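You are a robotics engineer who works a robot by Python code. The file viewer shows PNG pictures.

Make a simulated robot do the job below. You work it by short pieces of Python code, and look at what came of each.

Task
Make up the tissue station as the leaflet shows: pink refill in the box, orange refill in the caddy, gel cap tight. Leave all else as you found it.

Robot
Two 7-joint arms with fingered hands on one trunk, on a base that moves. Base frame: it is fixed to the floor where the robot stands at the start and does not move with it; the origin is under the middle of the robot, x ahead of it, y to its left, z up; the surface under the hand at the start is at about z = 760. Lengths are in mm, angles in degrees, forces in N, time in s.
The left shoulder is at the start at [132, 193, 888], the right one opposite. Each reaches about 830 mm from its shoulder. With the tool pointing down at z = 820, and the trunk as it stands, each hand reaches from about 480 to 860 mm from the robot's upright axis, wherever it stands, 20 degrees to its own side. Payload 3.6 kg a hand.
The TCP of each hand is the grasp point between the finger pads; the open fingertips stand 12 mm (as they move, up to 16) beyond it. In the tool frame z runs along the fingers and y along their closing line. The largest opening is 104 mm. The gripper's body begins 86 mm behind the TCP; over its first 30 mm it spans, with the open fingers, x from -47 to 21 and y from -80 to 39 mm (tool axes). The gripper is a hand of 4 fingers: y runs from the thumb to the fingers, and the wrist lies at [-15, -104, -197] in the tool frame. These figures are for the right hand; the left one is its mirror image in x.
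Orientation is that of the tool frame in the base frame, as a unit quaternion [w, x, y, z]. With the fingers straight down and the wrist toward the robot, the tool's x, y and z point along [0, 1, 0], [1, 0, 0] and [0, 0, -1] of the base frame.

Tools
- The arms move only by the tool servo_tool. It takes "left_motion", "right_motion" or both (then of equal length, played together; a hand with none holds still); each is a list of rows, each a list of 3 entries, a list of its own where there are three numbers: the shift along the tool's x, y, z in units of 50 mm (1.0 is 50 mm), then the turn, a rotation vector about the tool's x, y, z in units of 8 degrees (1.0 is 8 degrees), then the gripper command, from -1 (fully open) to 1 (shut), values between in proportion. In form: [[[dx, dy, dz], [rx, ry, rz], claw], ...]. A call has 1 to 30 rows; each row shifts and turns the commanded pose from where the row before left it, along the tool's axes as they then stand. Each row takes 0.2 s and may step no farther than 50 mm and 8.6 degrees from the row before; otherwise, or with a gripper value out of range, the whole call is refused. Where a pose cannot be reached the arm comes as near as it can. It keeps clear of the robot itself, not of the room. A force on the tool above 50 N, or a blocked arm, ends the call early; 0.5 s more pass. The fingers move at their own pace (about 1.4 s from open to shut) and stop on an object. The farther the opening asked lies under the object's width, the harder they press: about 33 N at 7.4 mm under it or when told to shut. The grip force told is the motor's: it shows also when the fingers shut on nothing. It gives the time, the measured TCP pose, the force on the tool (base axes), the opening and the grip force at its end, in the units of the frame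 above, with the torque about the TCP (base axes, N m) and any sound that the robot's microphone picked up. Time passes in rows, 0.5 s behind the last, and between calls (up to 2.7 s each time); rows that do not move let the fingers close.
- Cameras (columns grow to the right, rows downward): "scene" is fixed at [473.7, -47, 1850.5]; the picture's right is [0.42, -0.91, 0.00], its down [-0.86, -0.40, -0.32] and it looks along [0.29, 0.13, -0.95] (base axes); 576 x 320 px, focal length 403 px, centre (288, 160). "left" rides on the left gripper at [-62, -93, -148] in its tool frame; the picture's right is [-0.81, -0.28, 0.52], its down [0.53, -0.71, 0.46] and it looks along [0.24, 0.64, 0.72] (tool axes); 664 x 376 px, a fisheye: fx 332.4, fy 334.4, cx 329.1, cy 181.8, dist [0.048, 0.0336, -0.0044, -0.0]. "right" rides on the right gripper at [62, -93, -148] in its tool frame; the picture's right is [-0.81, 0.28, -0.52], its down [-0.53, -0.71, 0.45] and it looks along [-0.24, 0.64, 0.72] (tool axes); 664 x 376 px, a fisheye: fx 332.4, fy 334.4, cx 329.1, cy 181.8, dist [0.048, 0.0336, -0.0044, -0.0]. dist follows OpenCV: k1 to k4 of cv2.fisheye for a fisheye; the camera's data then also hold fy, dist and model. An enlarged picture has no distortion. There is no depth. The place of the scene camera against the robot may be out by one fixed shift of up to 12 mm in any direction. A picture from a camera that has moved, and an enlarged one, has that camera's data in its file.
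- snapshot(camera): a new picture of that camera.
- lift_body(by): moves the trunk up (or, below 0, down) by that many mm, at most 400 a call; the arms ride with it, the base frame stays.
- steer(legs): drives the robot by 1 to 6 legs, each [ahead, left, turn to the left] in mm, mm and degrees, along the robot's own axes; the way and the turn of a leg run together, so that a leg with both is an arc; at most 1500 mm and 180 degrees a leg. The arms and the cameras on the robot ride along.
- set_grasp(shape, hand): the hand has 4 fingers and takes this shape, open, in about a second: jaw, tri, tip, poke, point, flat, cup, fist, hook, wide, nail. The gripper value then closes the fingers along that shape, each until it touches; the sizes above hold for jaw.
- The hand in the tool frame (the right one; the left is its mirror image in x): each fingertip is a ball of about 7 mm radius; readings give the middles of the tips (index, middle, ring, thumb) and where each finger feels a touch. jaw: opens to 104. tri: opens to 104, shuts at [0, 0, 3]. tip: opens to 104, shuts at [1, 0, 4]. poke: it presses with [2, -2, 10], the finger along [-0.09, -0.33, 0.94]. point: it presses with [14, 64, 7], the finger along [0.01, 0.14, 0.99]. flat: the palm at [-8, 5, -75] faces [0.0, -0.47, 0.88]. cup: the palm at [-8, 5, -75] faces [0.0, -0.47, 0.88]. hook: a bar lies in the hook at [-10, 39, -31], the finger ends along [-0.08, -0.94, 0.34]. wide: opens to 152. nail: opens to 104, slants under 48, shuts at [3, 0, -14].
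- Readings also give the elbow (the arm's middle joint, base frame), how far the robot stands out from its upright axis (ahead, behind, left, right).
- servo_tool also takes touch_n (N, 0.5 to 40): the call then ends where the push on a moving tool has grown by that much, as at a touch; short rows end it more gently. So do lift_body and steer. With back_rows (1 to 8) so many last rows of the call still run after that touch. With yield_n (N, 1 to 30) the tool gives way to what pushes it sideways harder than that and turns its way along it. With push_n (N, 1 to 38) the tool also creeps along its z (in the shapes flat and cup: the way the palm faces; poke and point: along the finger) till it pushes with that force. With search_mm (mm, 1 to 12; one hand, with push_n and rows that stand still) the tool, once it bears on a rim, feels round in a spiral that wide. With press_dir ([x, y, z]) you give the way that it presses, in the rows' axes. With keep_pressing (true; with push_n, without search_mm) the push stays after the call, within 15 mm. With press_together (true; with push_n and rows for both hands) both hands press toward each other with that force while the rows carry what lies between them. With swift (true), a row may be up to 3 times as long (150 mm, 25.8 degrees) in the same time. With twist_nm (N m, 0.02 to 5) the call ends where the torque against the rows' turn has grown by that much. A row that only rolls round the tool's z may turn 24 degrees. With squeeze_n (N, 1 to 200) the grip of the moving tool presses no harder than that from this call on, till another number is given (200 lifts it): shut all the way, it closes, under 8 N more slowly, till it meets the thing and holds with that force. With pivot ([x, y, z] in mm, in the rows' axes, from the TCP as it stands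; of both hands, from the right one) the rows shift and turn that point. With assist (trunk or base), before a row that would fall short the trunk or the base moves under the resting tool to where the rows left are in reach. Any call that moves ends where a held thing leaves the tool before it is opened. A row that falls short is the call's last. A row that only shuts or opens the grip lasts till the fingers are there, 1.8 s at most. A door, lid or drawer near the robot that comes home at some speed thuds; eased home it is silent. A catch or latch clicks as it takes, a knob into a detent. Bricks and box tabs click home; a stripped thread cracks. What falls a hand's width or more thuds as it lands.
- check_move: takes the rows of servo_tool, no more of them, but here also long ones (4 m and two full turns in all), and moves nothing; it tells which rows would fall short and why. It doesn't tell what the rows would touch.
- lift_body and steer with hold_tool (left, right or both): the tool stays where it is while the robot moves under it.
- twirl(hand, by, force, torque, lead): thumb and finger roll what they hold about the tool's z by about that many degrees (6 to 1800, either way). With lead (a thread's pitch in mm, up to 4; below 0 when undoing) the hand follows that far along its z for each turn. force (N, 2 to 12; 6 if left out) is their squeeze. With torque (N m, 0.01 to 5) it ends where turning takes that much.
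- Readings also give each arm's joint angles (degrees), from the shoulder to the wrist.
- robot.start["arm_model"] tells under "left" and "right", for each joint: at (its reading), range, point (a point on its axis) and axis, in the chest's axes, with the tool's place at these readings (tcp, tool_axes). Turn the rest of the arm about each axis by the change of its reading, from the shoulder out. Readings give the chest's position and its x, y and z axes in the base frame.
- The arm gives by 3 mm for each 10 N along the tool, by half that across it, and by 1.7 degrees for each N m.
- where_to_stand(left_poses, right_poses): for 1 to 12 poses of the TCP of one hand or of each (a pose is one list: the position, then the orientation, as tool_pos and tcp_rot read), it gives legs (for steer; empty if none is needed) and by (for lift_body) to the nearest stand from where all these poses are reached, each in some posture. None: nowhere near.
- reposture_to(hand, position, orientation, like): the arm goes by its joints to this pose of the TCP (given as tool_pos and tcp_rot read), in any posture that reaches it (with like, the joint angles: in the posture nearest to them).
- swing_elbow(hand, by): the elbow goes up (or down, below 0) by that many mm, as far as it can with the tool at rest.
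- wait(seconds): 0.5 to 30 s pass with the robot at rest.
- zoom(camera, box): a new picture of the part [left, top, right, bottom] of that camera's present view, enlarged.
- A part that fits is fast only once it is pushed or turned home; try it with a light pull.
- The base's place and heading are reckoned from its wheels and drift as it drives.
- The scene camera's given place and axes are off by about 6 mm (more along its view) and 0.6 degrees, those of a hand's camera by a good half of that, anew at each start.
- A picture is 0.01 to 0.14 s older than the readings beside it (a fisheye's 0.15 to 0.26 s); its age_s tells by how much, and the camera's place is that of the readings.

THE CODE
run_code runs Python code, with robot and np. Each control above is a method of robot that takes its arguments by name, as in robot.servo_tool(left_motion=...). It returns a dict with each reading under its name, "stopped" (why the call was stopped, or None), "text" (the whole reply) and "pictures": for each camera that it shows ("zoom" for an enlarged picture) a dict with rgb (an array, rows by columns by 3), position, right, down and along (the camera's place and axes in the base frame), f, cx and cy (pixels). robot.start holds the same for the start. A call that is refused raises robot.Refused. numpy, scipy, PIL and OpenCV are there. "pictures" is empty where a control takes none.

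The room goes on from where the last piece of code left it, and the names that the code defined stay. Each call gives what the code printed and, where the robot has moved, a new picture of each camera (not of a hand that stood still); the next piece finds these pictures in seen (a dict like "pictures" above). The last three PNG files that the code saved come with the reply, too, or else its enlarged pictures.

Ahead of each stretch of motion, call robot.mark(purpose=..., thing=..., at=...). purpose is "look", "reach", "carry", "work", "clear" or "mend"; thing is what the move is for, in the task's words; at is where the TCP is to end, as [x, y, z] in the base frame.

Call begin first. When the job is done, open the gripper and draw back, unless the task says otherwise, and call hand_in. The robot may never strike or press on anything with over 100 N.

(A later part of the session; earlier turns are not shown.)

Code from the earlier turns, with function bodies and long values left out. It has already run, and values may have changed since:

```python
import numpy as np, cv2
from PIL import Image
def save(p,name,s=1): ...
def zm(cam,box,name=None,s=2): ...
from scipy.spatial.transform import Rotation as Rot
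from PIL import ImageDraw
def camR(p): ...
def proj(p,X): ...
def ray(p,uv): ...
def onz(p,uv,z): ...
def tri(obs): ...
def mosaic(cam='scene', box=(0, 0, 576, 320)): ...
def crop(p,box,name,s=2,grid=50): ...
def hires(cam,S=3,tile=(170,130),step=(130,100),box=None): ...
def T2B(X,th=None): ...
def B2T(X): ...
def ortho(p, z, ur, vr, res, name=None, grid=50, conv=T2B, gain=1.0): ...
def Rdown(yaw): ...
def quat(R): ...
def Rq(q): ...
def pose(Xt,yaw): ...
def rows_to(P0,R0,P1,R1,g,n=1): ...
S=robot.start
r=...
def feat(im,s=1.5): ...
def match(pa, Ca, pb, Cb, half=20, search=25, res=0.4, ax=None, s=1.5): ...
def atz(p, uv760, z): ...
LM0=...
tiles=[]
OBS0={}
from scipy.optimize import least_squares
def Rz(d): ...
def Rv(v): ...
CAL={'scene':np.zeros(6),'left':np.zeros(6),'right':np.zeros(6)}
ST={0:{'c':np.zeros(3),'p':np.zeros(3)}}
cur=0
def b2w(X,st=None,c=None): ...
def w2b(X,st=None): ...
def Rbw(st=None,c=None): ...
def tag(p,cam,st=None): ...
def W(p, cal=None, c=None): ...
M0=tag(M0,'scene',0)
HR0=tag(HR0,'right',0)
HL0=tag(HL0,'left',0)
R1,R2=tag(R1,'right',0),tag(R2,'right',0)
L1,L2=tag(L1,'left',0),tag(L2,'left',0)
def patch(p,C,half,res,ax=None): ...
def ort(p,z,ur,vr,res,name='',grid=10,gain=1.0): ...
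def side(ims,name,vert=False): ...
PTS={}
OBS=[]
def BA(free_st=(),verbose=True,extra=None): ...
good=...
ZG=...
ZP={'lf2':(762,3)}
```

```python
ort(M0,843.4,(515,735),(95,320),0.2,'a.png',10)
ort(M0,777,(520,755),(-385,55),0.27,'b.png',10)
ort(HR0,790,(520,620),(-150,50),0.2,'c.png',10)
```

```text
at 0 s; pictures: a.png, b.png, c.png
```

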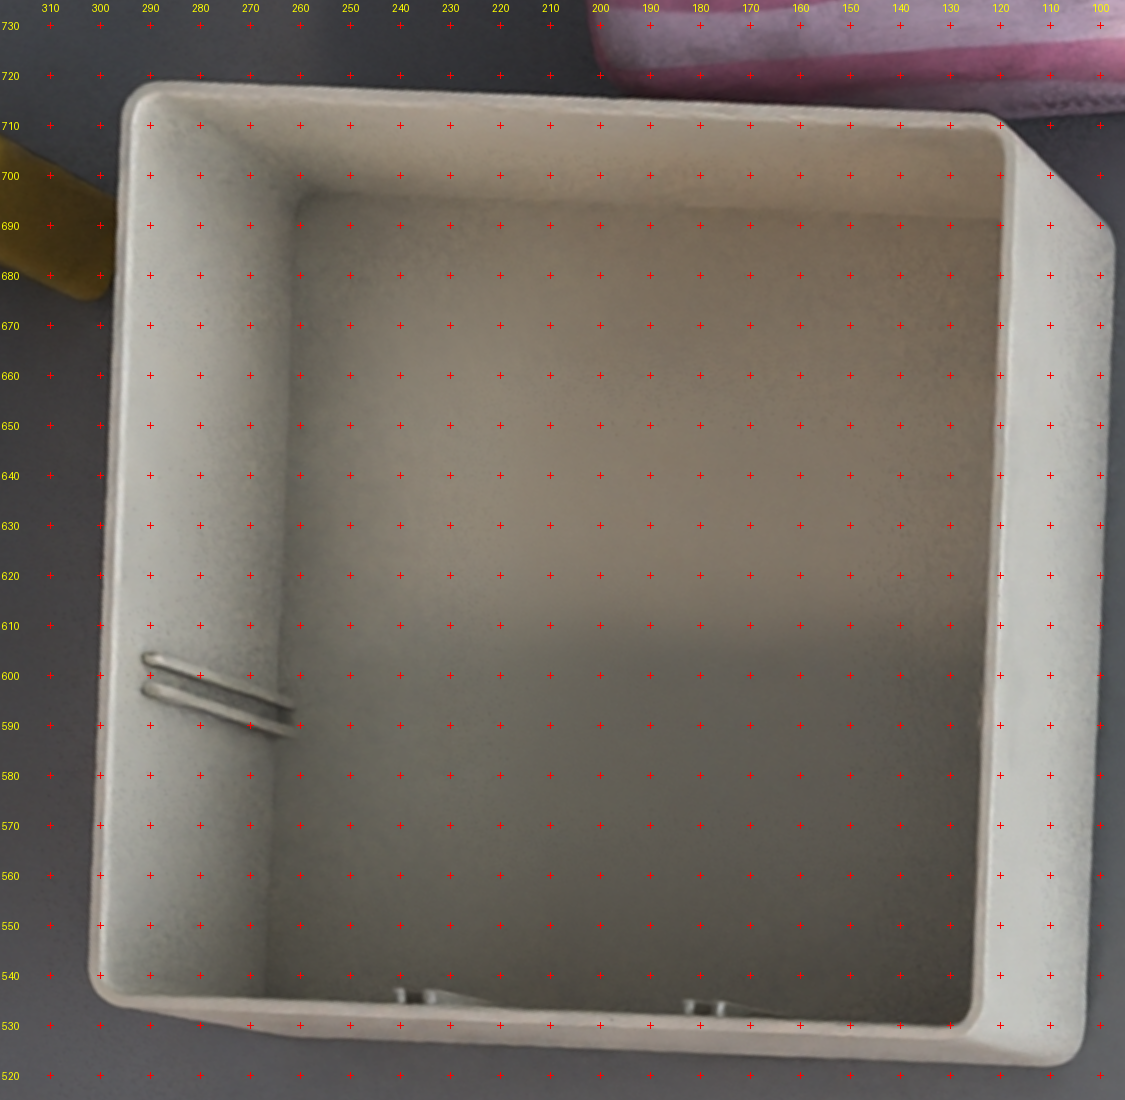

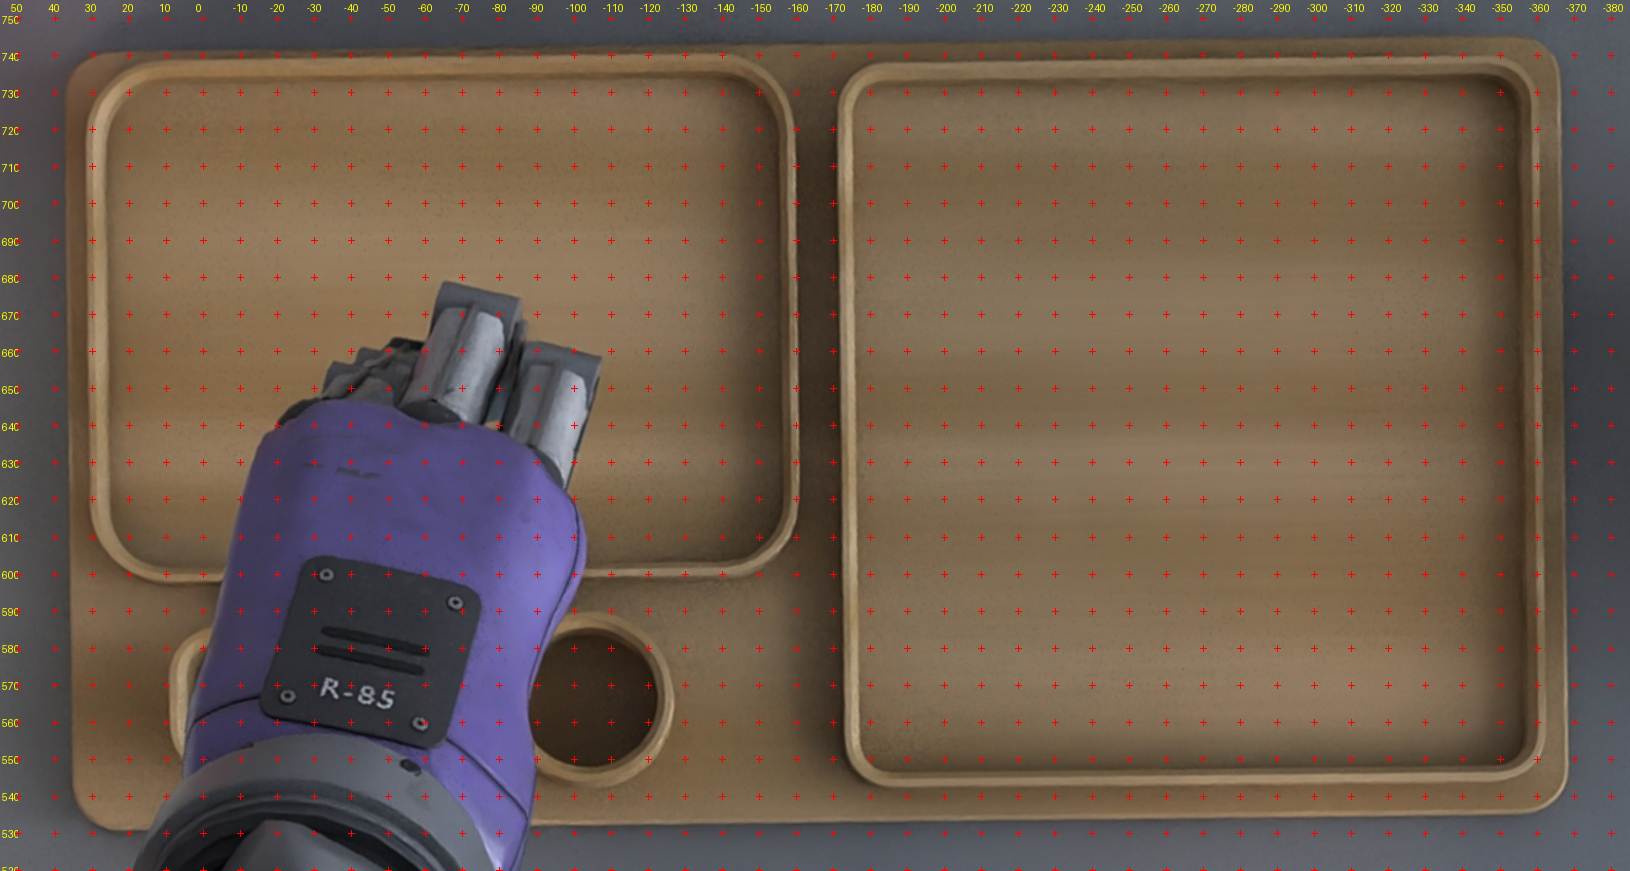

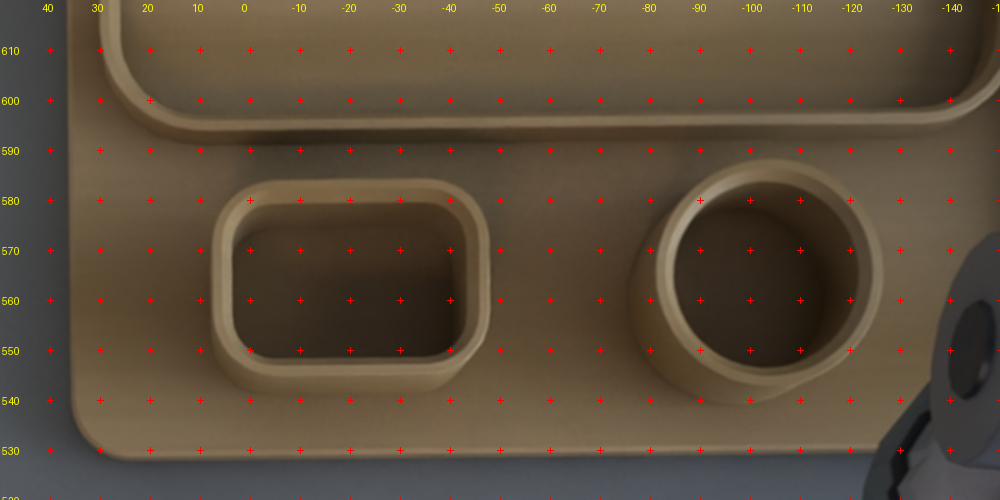

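```python
ort(M0,845,(520,725),(-735,-410),0.25,'a.png',10)
ort(M0,835,(775,925),(-680,-370),0.22,'b.png',10)
side([ort(M0,768.8,(935,1165),(-160,70),0.3,'',10),ort(M0,782.1,(760,920),(-170,35),0.3,'',10)],'c.png')
```

```text
at 0 s; pictures: a.png, b.png, c.png
```

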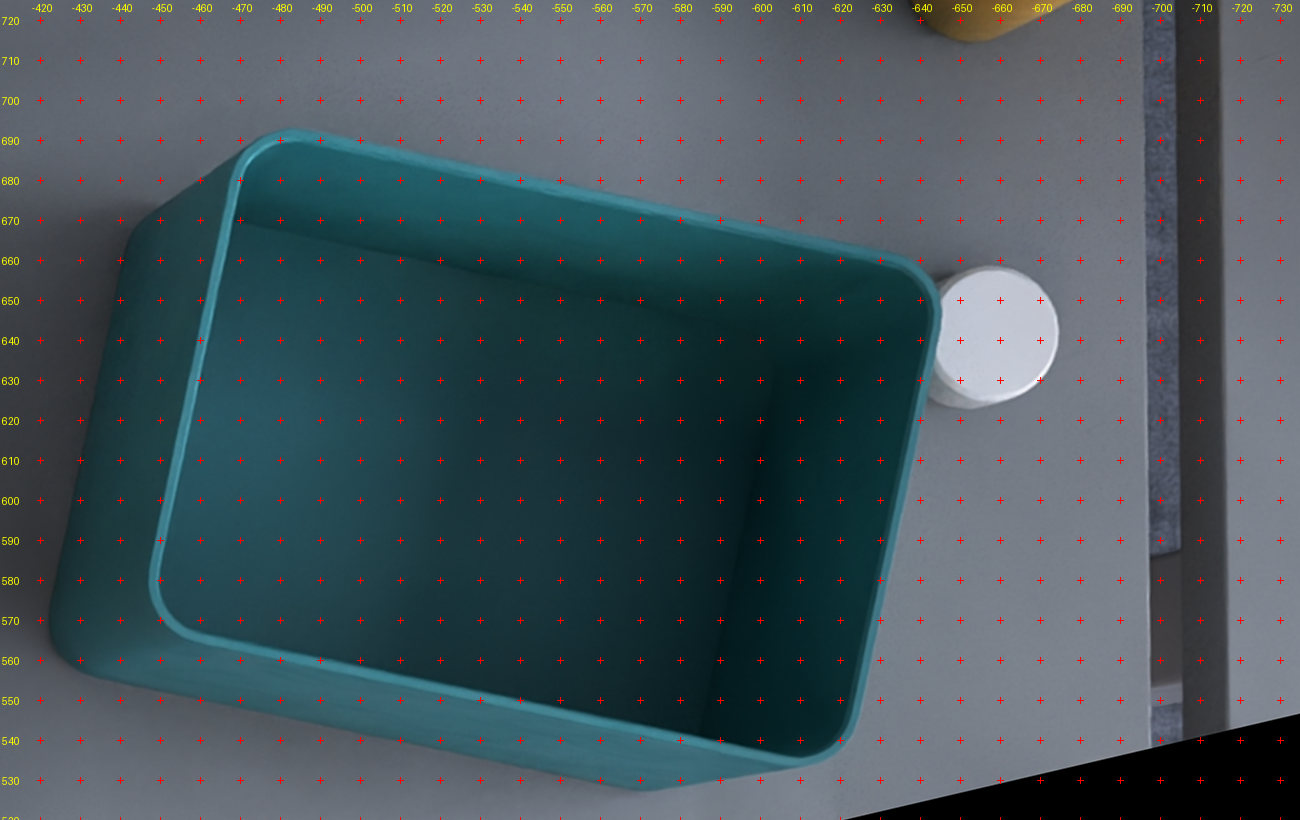

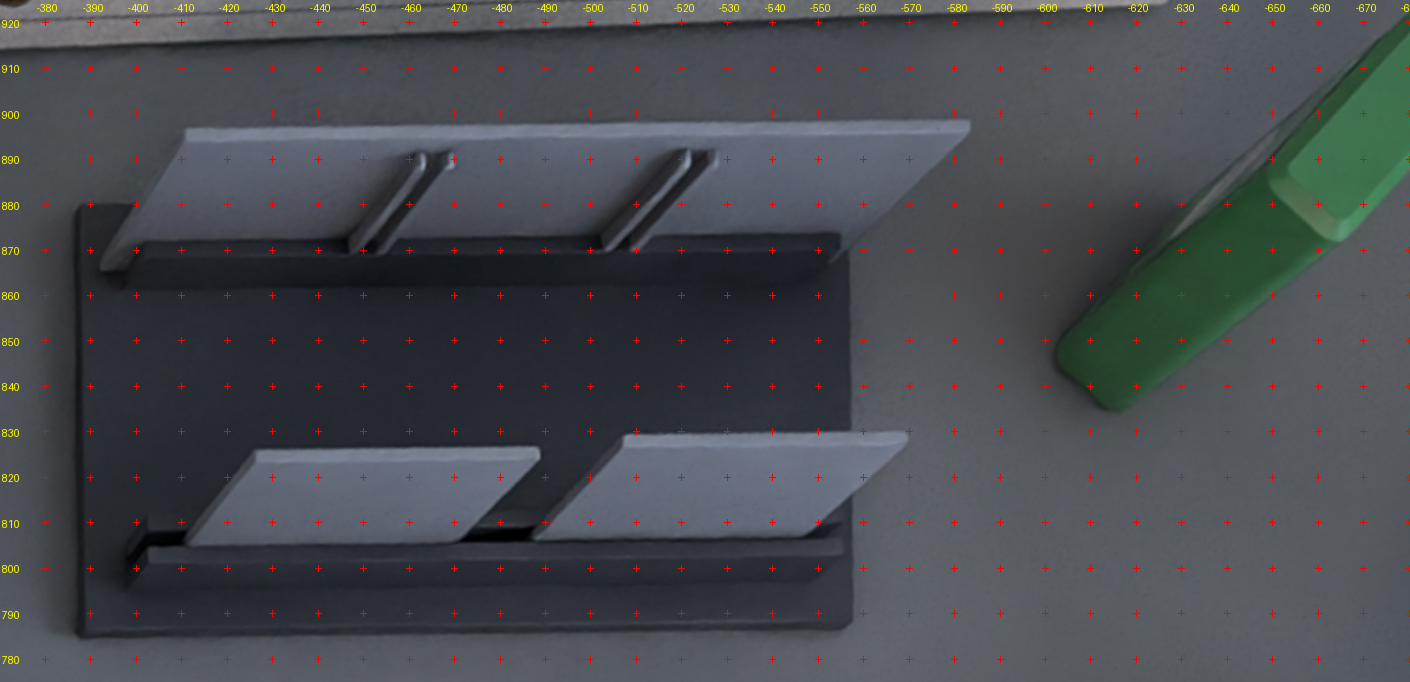

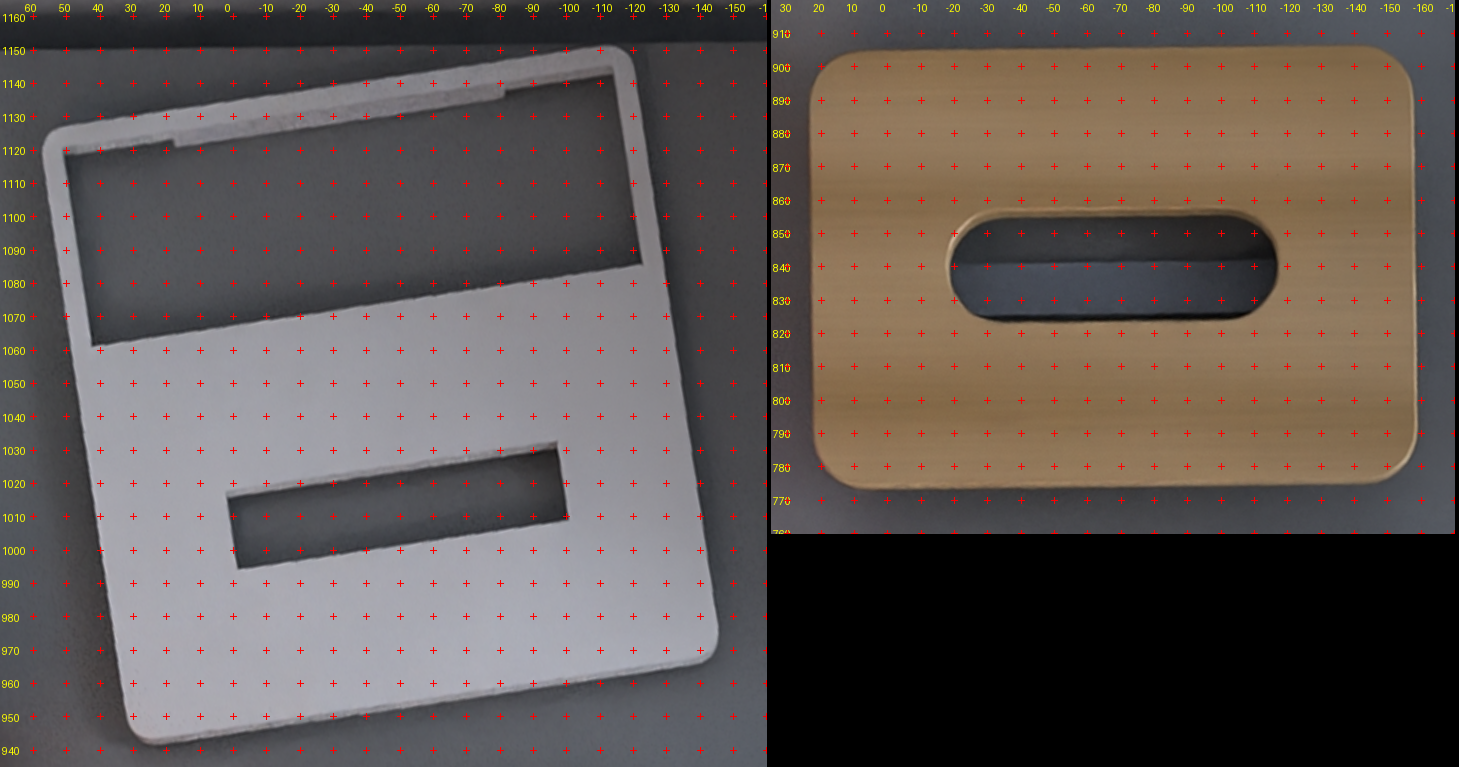

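```python
ort(M0,865,(660,1130),(90,410),0.36,'a.png',10)
ort(M0,815,(700,990),(50,260),0.3,'b.png',10)
side([ort(M0,865,(810,930),(-710,-580),0.2,'',10),ort(M0,835,(690,790),(-740,-630),0.2,'',10)],'c.png')
```

```text
at 0 s; pictures: a.png, b.png, c.png
```

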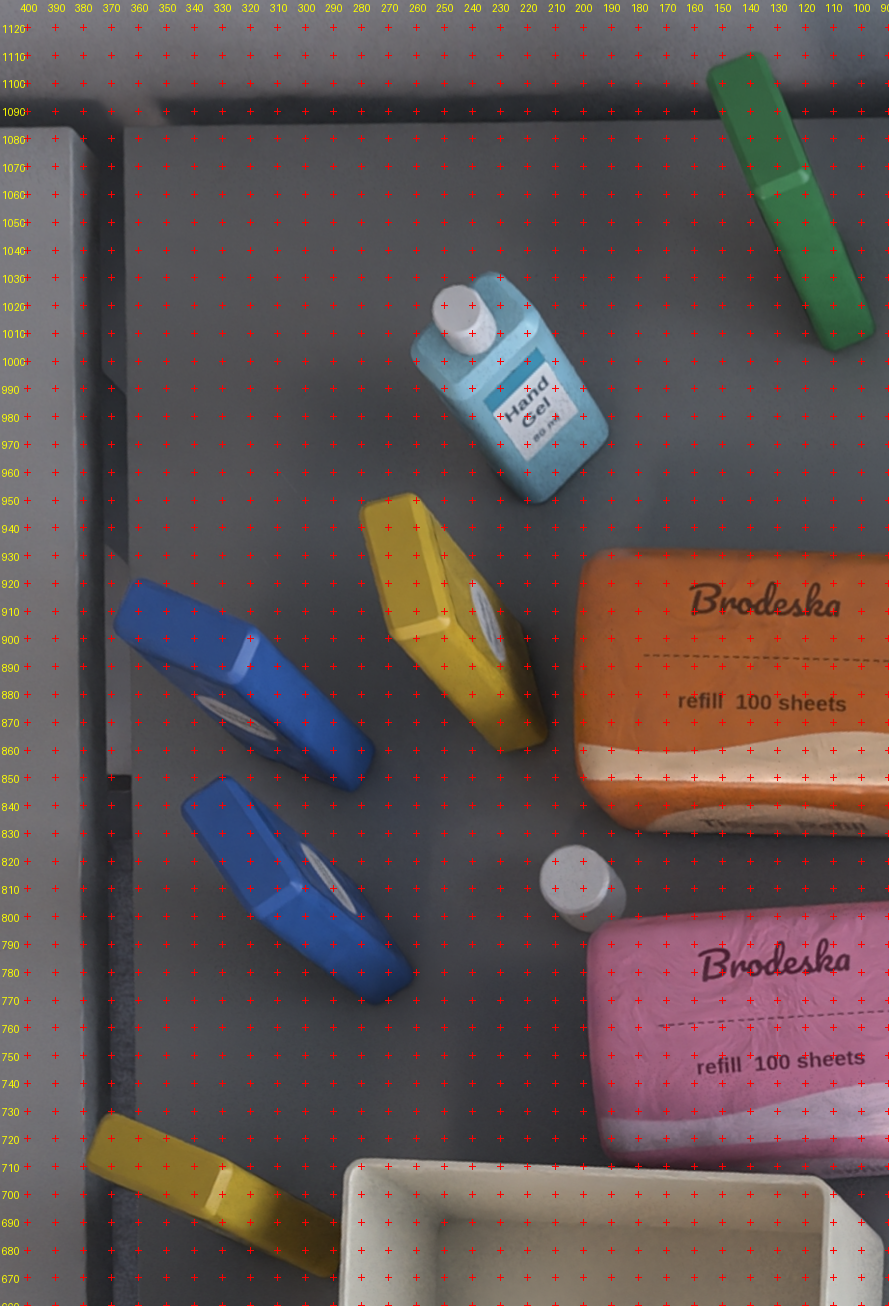

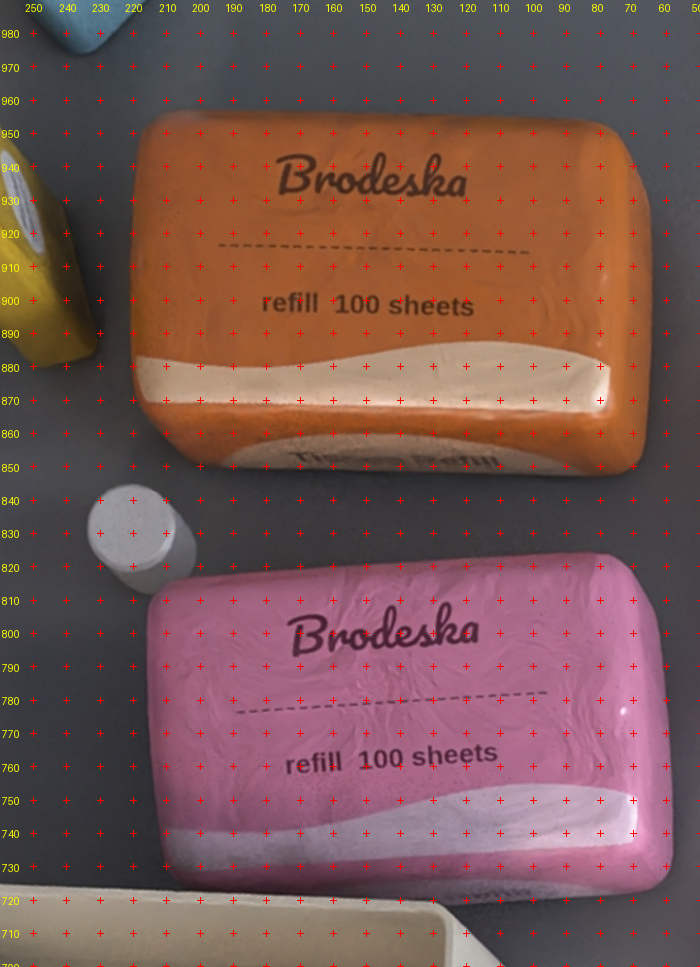

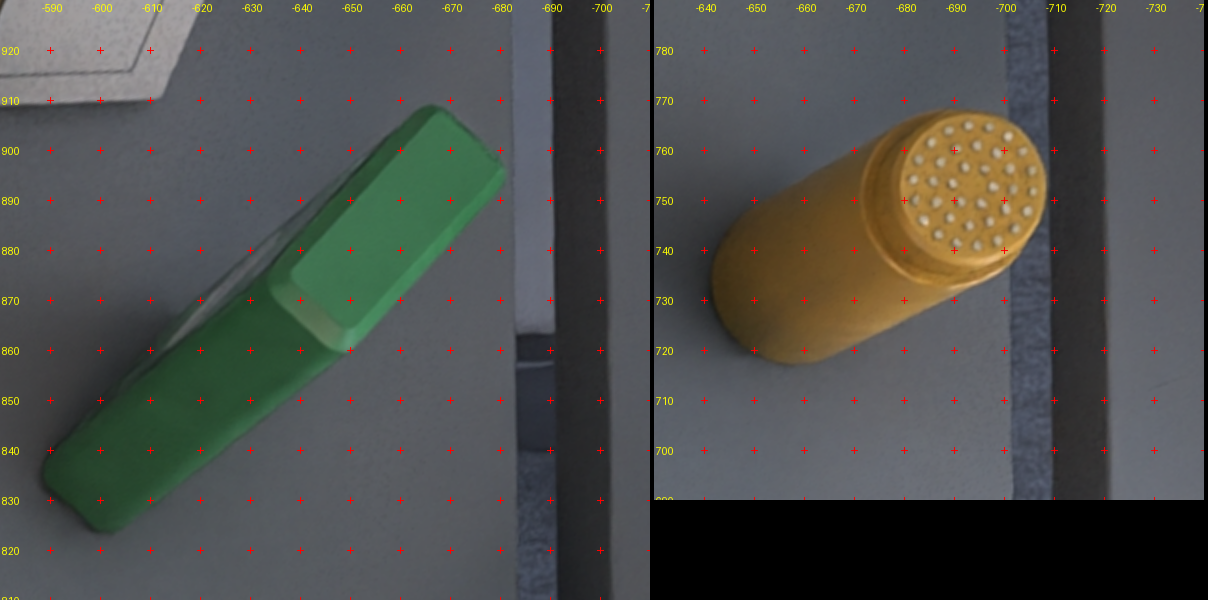

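```python
def toolview(p,Pt,Rt,x,yr,zr,res,grid=10,gain=1.3):
    ys=np.arange(yr[0],yr[1],res);zs=np.arange(zr[0],zr[1],res);Y,Z=np.meshgrid(ys,zs)
    X=np.stack([np.full_like(Y,x,dtype=float),Y,Z],-1)@Rt.T+Pt
    uv=proj(W(p),X).astype(np.float32);im=cv2.remap(np.asarray(p['rgb']).astype('uint8'),uv[...,0],uv[...,1],cv2.INTER_CUBIC)
    I=Image.fromarray((im*float(gain)).clip(0,255).astype('uint8'));d=ImageDraw.Draw(I)
    for y in range(int(np.ceil(yr[0]/grid)*grid),int(yr[1]),grid):
        d.text(((y-yr[0])/res-6,2),str(y),fill=(255,255,0))
        for z in range(int(np.ceil(zr[0]/grid)*grid),int(zr[1]),grid):
            a,b=(y-yr[0])/res,(z-zr[0])/res;d.line([(a-2,b),(a+2,b)],fill=(255,0,0));d.line([(a,b-2),(a,b+2)],fill=(255,0,0))
    for z in range(int(np.ceil(zr[0]/grid)*grid),int(zr[1]),grid): d.text((2,(z-zr[0])/res-5),str(z),fill=(255,255,0))
    return I
last=robot.start
def tcp(h,r=None):
    r=last if r is None else r
    return b2w(r[h+'_tool_pos']),Rbw()@Rq(r[h+'_tcp_rot'])
Pl,Rl=tcp('left');Pr,Rr=tcp('right')
side([toolview(M0,Pl,Rl,0,(-140,110),(-200,40),0.3),toolview(HR0,Pr,Rr,6,(-100,110),(-130,40),0.3)],'a.png')
crop(M0,(0,1150,600,1800),'b.png',1.7,0)
```

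```text
at 0 s; pictures: a.png, b.png
```

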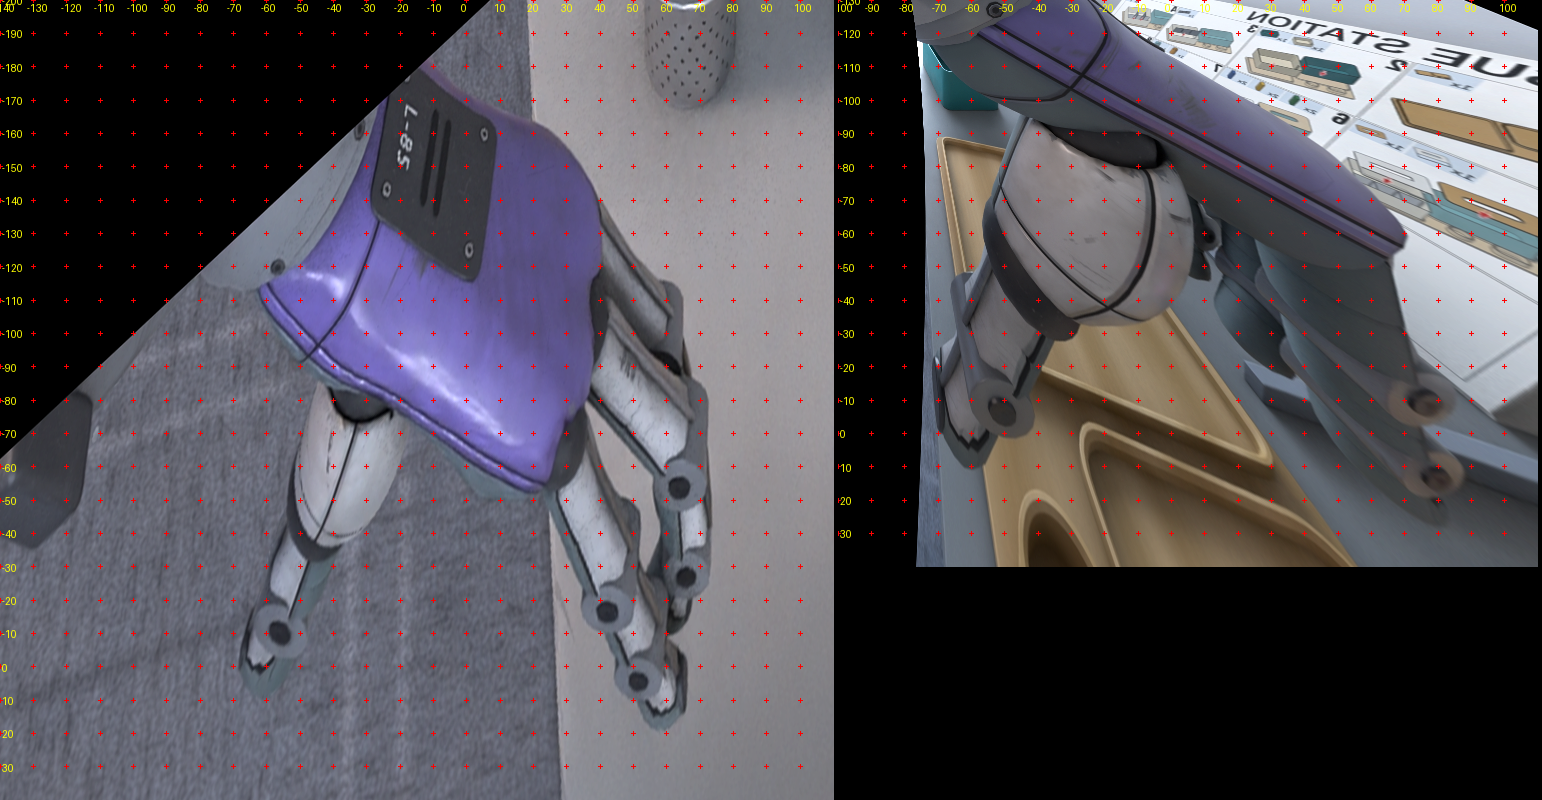

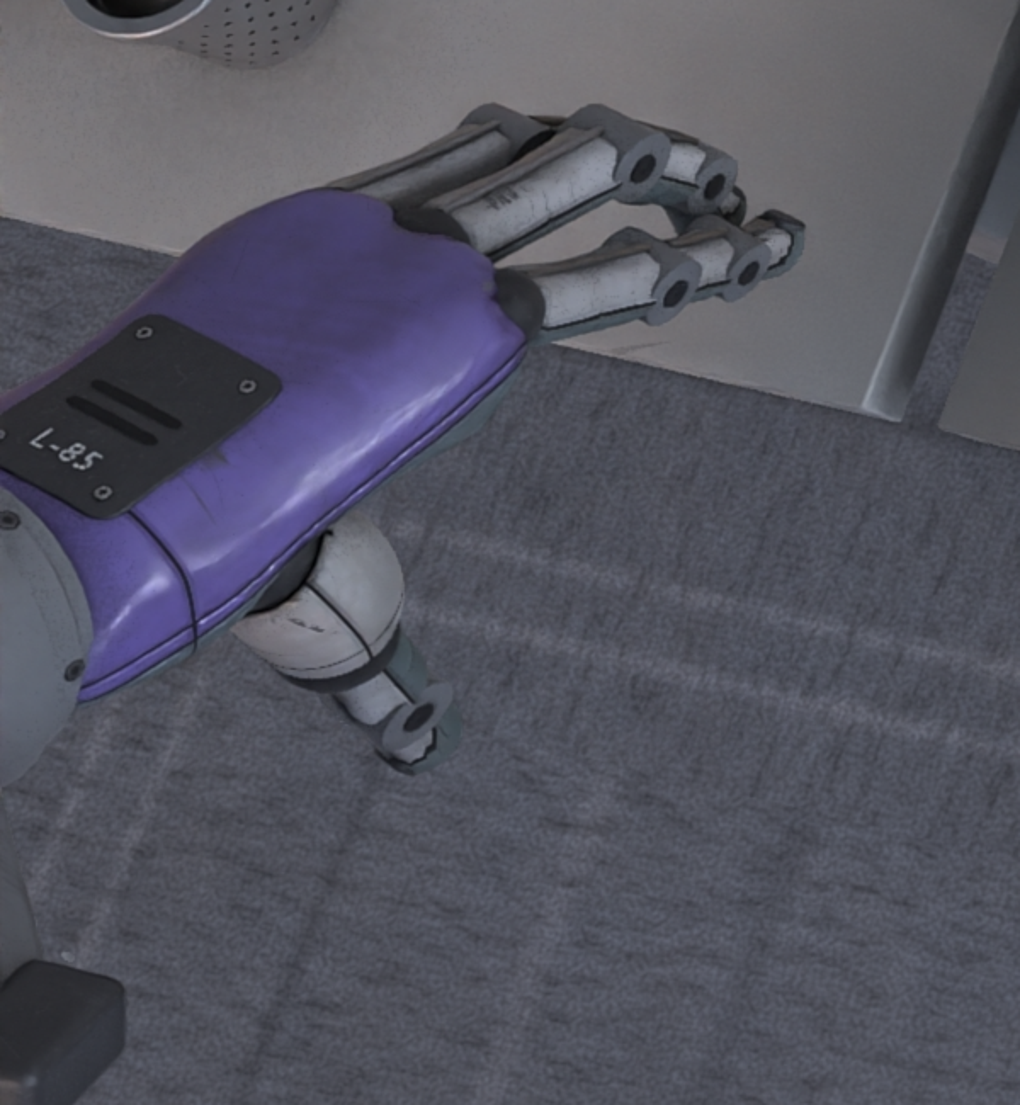

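```python
def show(r,hs=('left','right')):
    global last
    last=r
    if r.get('stopped'): print('STOPPED',r['stopped'])
    for h in hs:
        P,R=tcp(h,r);yaw=np.degrees(np.arctan2(R[1,1],R[0,1]));tilt=np.degrees(np.arccos(np.clip(-R[2,2],-1,1)))
        print(f"{h[0]} P{P} yaw {yaw:.1f} tilt {tilt:.1f} F{Rbw()@np.array(r[h+'_ft_force'])} M{[round(float(a),2) for a in Rbw()@np.array(r[h+'_moment'])]} w {r[h+'_width']} g {r[h+'_grasp_force']} elb{b2w(r[h+'_elbow'])} q{np.round(r[h+'_joint angles']).astype(int)}")
    known=('t:','left_tool','left_tcp','left_ft_force:','left_moment:','left_width','left_grasp','left_shape','left_fingertips','left_joint','left_elbow','right_tool','right_tcp','right_ft_force:','right_moment:','right_width','right_grasp','right_shape','right_fingertips','right_joint','right_elbow','trunk travel','robot x','stands out','chest ')
    ex=[l for l in r['text'].split('\n') if not l.startswith(known)]
    print('t',r['t'],' | '.join(ex))
def mark(purpose,thing,at): robot.mark(purpose=purpose,thing=thing,at=[float(a) for a in w2b(at)])
mark('reach','caddy',[625,295,830])
r=robot.lift_body(by=280);show(r);print(r['chest position'],r['chest axes'],r['stands out'],r['trunk travel left (down, up)'],r['robot x, y, heading'])
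```

```text
l P[ 463.9  384.8 1221.3] yaw -12.1 tilt 0.1 F[ 0.1 -0.1 -0.2] M[0.01, -0.03, -0.02] w 104.2 g 0.0 elb[ 191.   476.2 1193.1] q[  31   90   48   99   93 -104    9]
r P[ 555.8  -66.7 1273.5] yaw -11.8 tilt 0.1 F[-0.4  0.1  1. ] M[0.02, -0.0, -0.04] w 103.4 g 0.3 elb[ 325.8 -225.4 1273.4] q[ 134   -3  -48   65   48 -115   50]
t 4.3 
[51.7, -0.6, 1178.9] [[0.8828, 0.0, -0.4698], [0.0, 1.0, -0.0001], [0.4698, 0.0001, 0.8828]] [634.0, 260.0, 578.0, 260.0] [-405.0, 131.0] [-0.1, -0.7, 0.0]
at 4 s; pictures: scene, right, left
```

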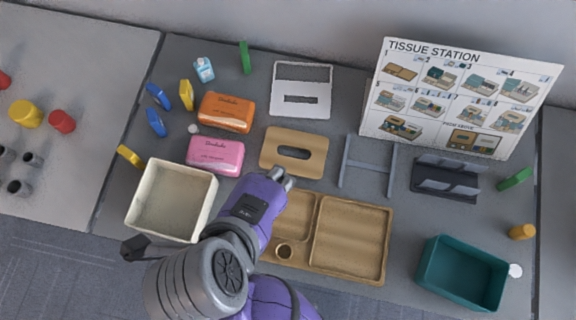

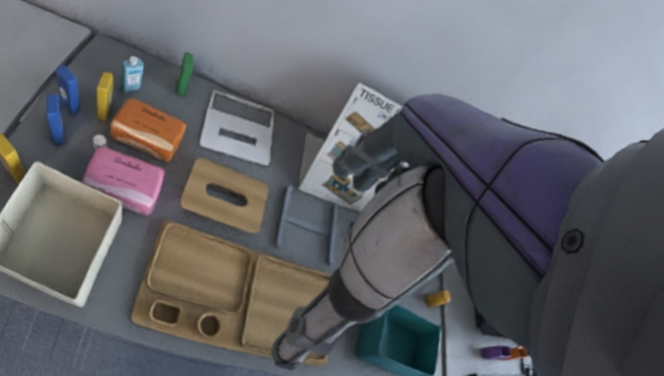

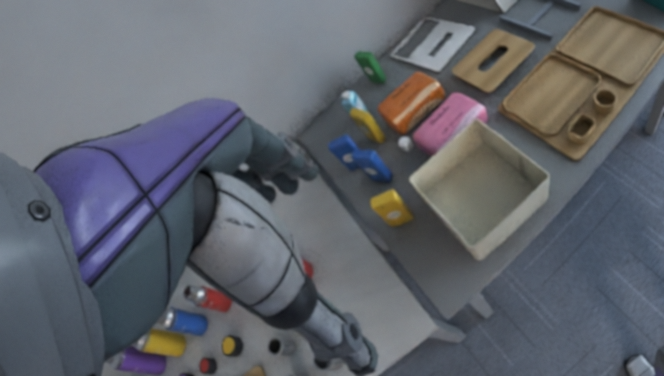

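```python
def box_at(cam,X,half,p=None):
    p=tag(seen[cam],cam) if p is None else p
    X=np.atleast_2d(np.asarray(X,float));pts=np.concatenate([X+d for d in ([half,half,0],[half,-half,0],[-half,half,0],[-half,-half,0])])
    uv=proj(W(p),pts);h,w=np.asarray(p['rgb']).shape[:2]
    return [int(max(uv[:,0].min(),0)),int(max(uv[:,1].min(),0)),int(min(uv[:,0].max()+1,w)),int(min(uv[:,1].max()+1,h))]
def Z(cam,box): return tag(zm(cam,box),cam)
def snap(cam): return tag(robot.snapshot(camera=cam)['pictures'][cam],cam)
def inview(p,X,m=12):
    q=W(p);uv=proj(q,X);h,w=np.asarray(p['rgb']).shape[:2];return m<uv[0]<w-m and m<uv[1]<h-m and (np.asarray(X)-q['position'])@q['along']>0
HALF={k:v[2] for k,v in LM0.items()}
def addlm(k,X,half=14):
    PTS[k]=np.array(X,float);HALF[k]=half;OBS.append((k,M0,proj(W(M0),PTS[k]),0.4))
def observe(p,names=None,search=6,thr=0.7,sg=0.6,add=True,s=2.0,off=(0,0,0)):
    out=[]
    for k in (names or list(PTS)):
        C=PTS[k];Cb=C+off
        if not inview(p,Cb): continue
        uv0=[o[2] for o in OBS if o[0]==k and o[1] is M0][0];Ca=onz(W(M0),uv0,C[2])
        X,sc,a,b=match(M0,Ca,p,Cb,HALF[k],search,0.4,None,s)
        ok=sc>thr and np.abs(X-Cb).max()<search-0.5
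        out.append(f"{k}{(X-C)[:2]}{sc:.2f}{'' if ok else 'x'}")
        if ok and add: OBS.append((k,p,proj(W(p),X),sg))
    print(p['cam'],' '.join(out))
for k,X in {'or_B':[936,163,815],'jar_s':[565.5,-104,789],'H2':[769,-210,775.1],'H3':[931,-345,775.1],'tr6':[736,-358,777],'tr7':[546,-178,777],'wd3':[778,17,782.1],'wd4':[779,-153,782.1],'cd1':[710,121,843.4]}.items(): addlm(k,X,24 if k=='jar_s' else 14)
ZG['pk'].append('or_B');ZG['tr']+=['tr6','tr7'];ZG['H']=['H1','H2','H3'];ZG['wd']+=['wd3','wd4'];ZG['cd'].append('cd1')
Ra=Z('right',[0,40,200,310]);Rb=Z('right',[120,80,360,370]);La=Z('left',[320,20,560,270]);Lb=Z('left',[470,0,664,190])
for p in (Ra,Rb,La,Lb): observe(p)
observe(HR0,['jar_s','H2','wd3','wd4','cd1'])
BA()
for k in sorted(PTS): print(k,PTS[k],end='; ')
print(onz(seen['left'],(640,365),0),onz(seen['left'],(640,365),250))
zm('left',[540,280,664,376],'a.png',1)
```

```text
right wd1[-0.1 -2.8]0.93 pk_B[-0.1 -3.2]0.92 cd2[ 0.8 -2.3]0.96 tr5[ 0.4 -2.3]0.93 or_sh[-0.2 -3.3]0.92 pk_sh[ 0.1 -3. ]0.91 cd4[ 0.6 -3.8]0.98 wl_w1[-0.1 -3.2]0.91 tr3[ 0.4 -2.6]0.91 or_B[-0.5 -3.5]0.87 jar_s[ 0.5 -0.3]0.69x wd3[-0.4 -2.4]0.94 cd1[ 0.4 -0.7]0.52x
right wl_w2[-0.1 -2.9]0.88 tr2[-0.4 -2. ]0.87 wd1[ 0.1 -3.1]0.95 tr4[ 0.  -1.5]0.70x lf2[-0.4 -2.6]0.84 pk_B[-0.1 -3.3]0.93 H1[-0.7 -2. ]0.82 tr5[ 0.4 -2.4]0.95 or_sh[-0.4 -3.3]0.94 pk_sh[ 0. -3.]0.92 wl_w1[-0.5 -3.3]0.93 wd2[ 0.4 -2. ]0.82 tr3[ 0.8 -2.5]0.92 or_B[-0.6 -3.5]0.90 jar_s[ 0.5 -0.4]0.70x H2[-0.5 -1.6]0.78 H3[-3.9 -2.1]0.84 tr6[-0.6  3.1]0.35x tr7[ 0.1 -1.3]0.95 wd3[-0.4 -2.5]0.96 wd4[-0.6 -2.1]0.90 cd1[ 0.3 -1. ]0.54x
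left wl_w2[2.1 0.6]0.73 tr2[ 2.9 -3.2]0.65x wd1[ 0.9 -0.5]0.89 pk_B[-0.5 -0.5]0.79 H1[ 2.6 -0.2]0.70x cd2[-0.4 -1.2]0.68x tr5[ 0.5 -2.9]0.68x or_sh[ 0.  -0.1]0.86 pk_sh[-0.1 -0.9]0.88 cd4[-0.8 -0.8]0.95 wl_w1[0.6 1.7]0.75 cd3[-1.  -0.9]0.56x wd2[ 2.4 -1.4]0.63x or_B[-0.5  0.3]0.73 H2[ 2.1 -1.3]0.69x wd3[-0.8 -0. ]0.80 wd4[ 1.3 -1.1]0.86 cd1[-0.6 -0.2]0.31x
left tr2[ 2.4 -3.3]0.62x tr4[2.  4.2]0.24x H1[ 3.1 -0.3]0.70x cd2[-0.2 -1.3]0.68x tr5[ 0.4 -3. ]0.61x wd2[ 2.8 -1.2]0.68x tr3[ 0.4 -1.8]0.67x jar_s[ 1.5 -2.5]0.63x H2[ 2.1 -1.1]0.69x H3[-2.2 -1.5]0.64x tr6[ 3.1 -5. ]0.57x tr7[ 1.1 -4.4]0.63x wd3[-0.8  0.2]0.80 wd4[ 1.6 -1.1]0.76 cd1[0.9 1.1]0.08x
right jar_s[0.1 1.2]0.64x H2[-0.7  0.5]0.60x wd3[-1.7 -0.1]0.90 wd4[-0.7  0.5]0.92 cd1[-0.9  0.9]0.44x
{'scene': [-1.53, 4.89, 8.69, 0.76, -0.48, -0.2], 'left': [-0.44, 0.54, 0.03, -0.24, 0.04, 0.59], 'right': [1.22, -0.39, -0.35, -0.01, -0.63, 0.14]} {}
rms 0.4 worst [('H3', 'right', 0, 2.3), ('cd2', 'left', 0, 1.1), ('cd4', 'left', 0, 0.7), ('cd3', 'left', 0, 0.7), ('wd3', 'right', 0, 0.6), ('wd2', 'right', 0, 0.6)]
H1 [ 929.4 -204.5  773.9]; H2 [ 766.9 -204.4  773.9]; H3 [ 927.4 -338.3  773.8]; cd1 [707.4 123.9 845.2]; cd2 [529.4 128.3 845.1]; cd3 [535.  301.9 845.3]; cd4 [714.5 294.7 845.2]; jar_s [ 562.4 -100.1  806.7]; lf2 [1131.4 -224.   760.9]; or_B [932.6 166.5 816.5]; or_sh [895.3 133.5 816.6]; pk_B [796.4 161.1 816.6]; pk_sh [760.6 127.6 816.6]; tr2 [ 731.9 -161.6  777.5]; tr3 [535.1  36.6 764.7]; tr4 [ 547.1 -350.3  777.4]; tr5 [602.9  25.6 777.5]; tr6 [ 733.4 -351.   777.5]; tr7 [ 544.8 -172.7  777.5]; wd1 [898.7  22.  782.5]; wd2 [ 899.1 -147.5  782.3]; wd3 [775.3  21.3 782.3]; wd4 [ 776.4 -147.8  782.4]; wl_w1 [1058.8   46.4  768.6]; wl_w2 [1082.7 -117.   768.6]; [52.1 79.   0. ] [ 94.1 139.6 250. ]
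at 4 s; pictures: a.png
```

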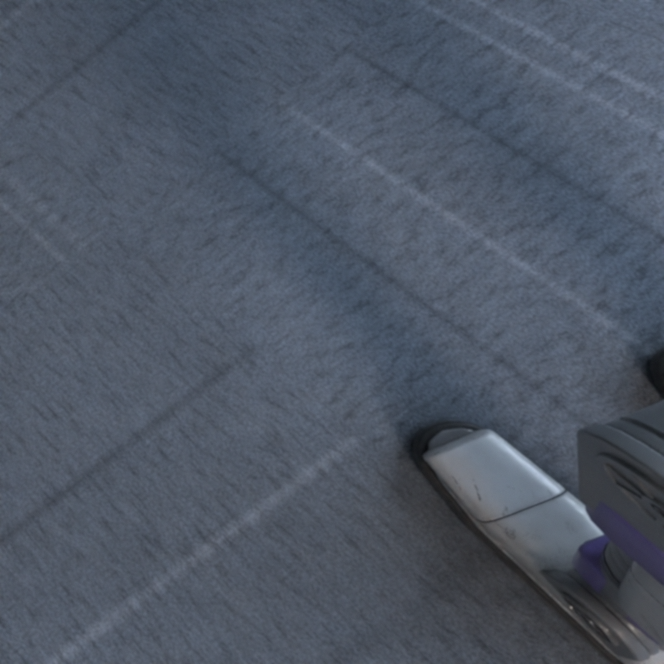

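```python
Sa=Z('scene',[215,175,311,228])
crop(Sa,(0,0,576,320),'a.png',2,20)
crop(M0,(1480,1360,1700,1540),'b.png',4,20)
crop(M0,(0,1320,200,1480),'c.png',4,20)
```

```text
at 4 s; pictures: a.png, b.png, c.png
```

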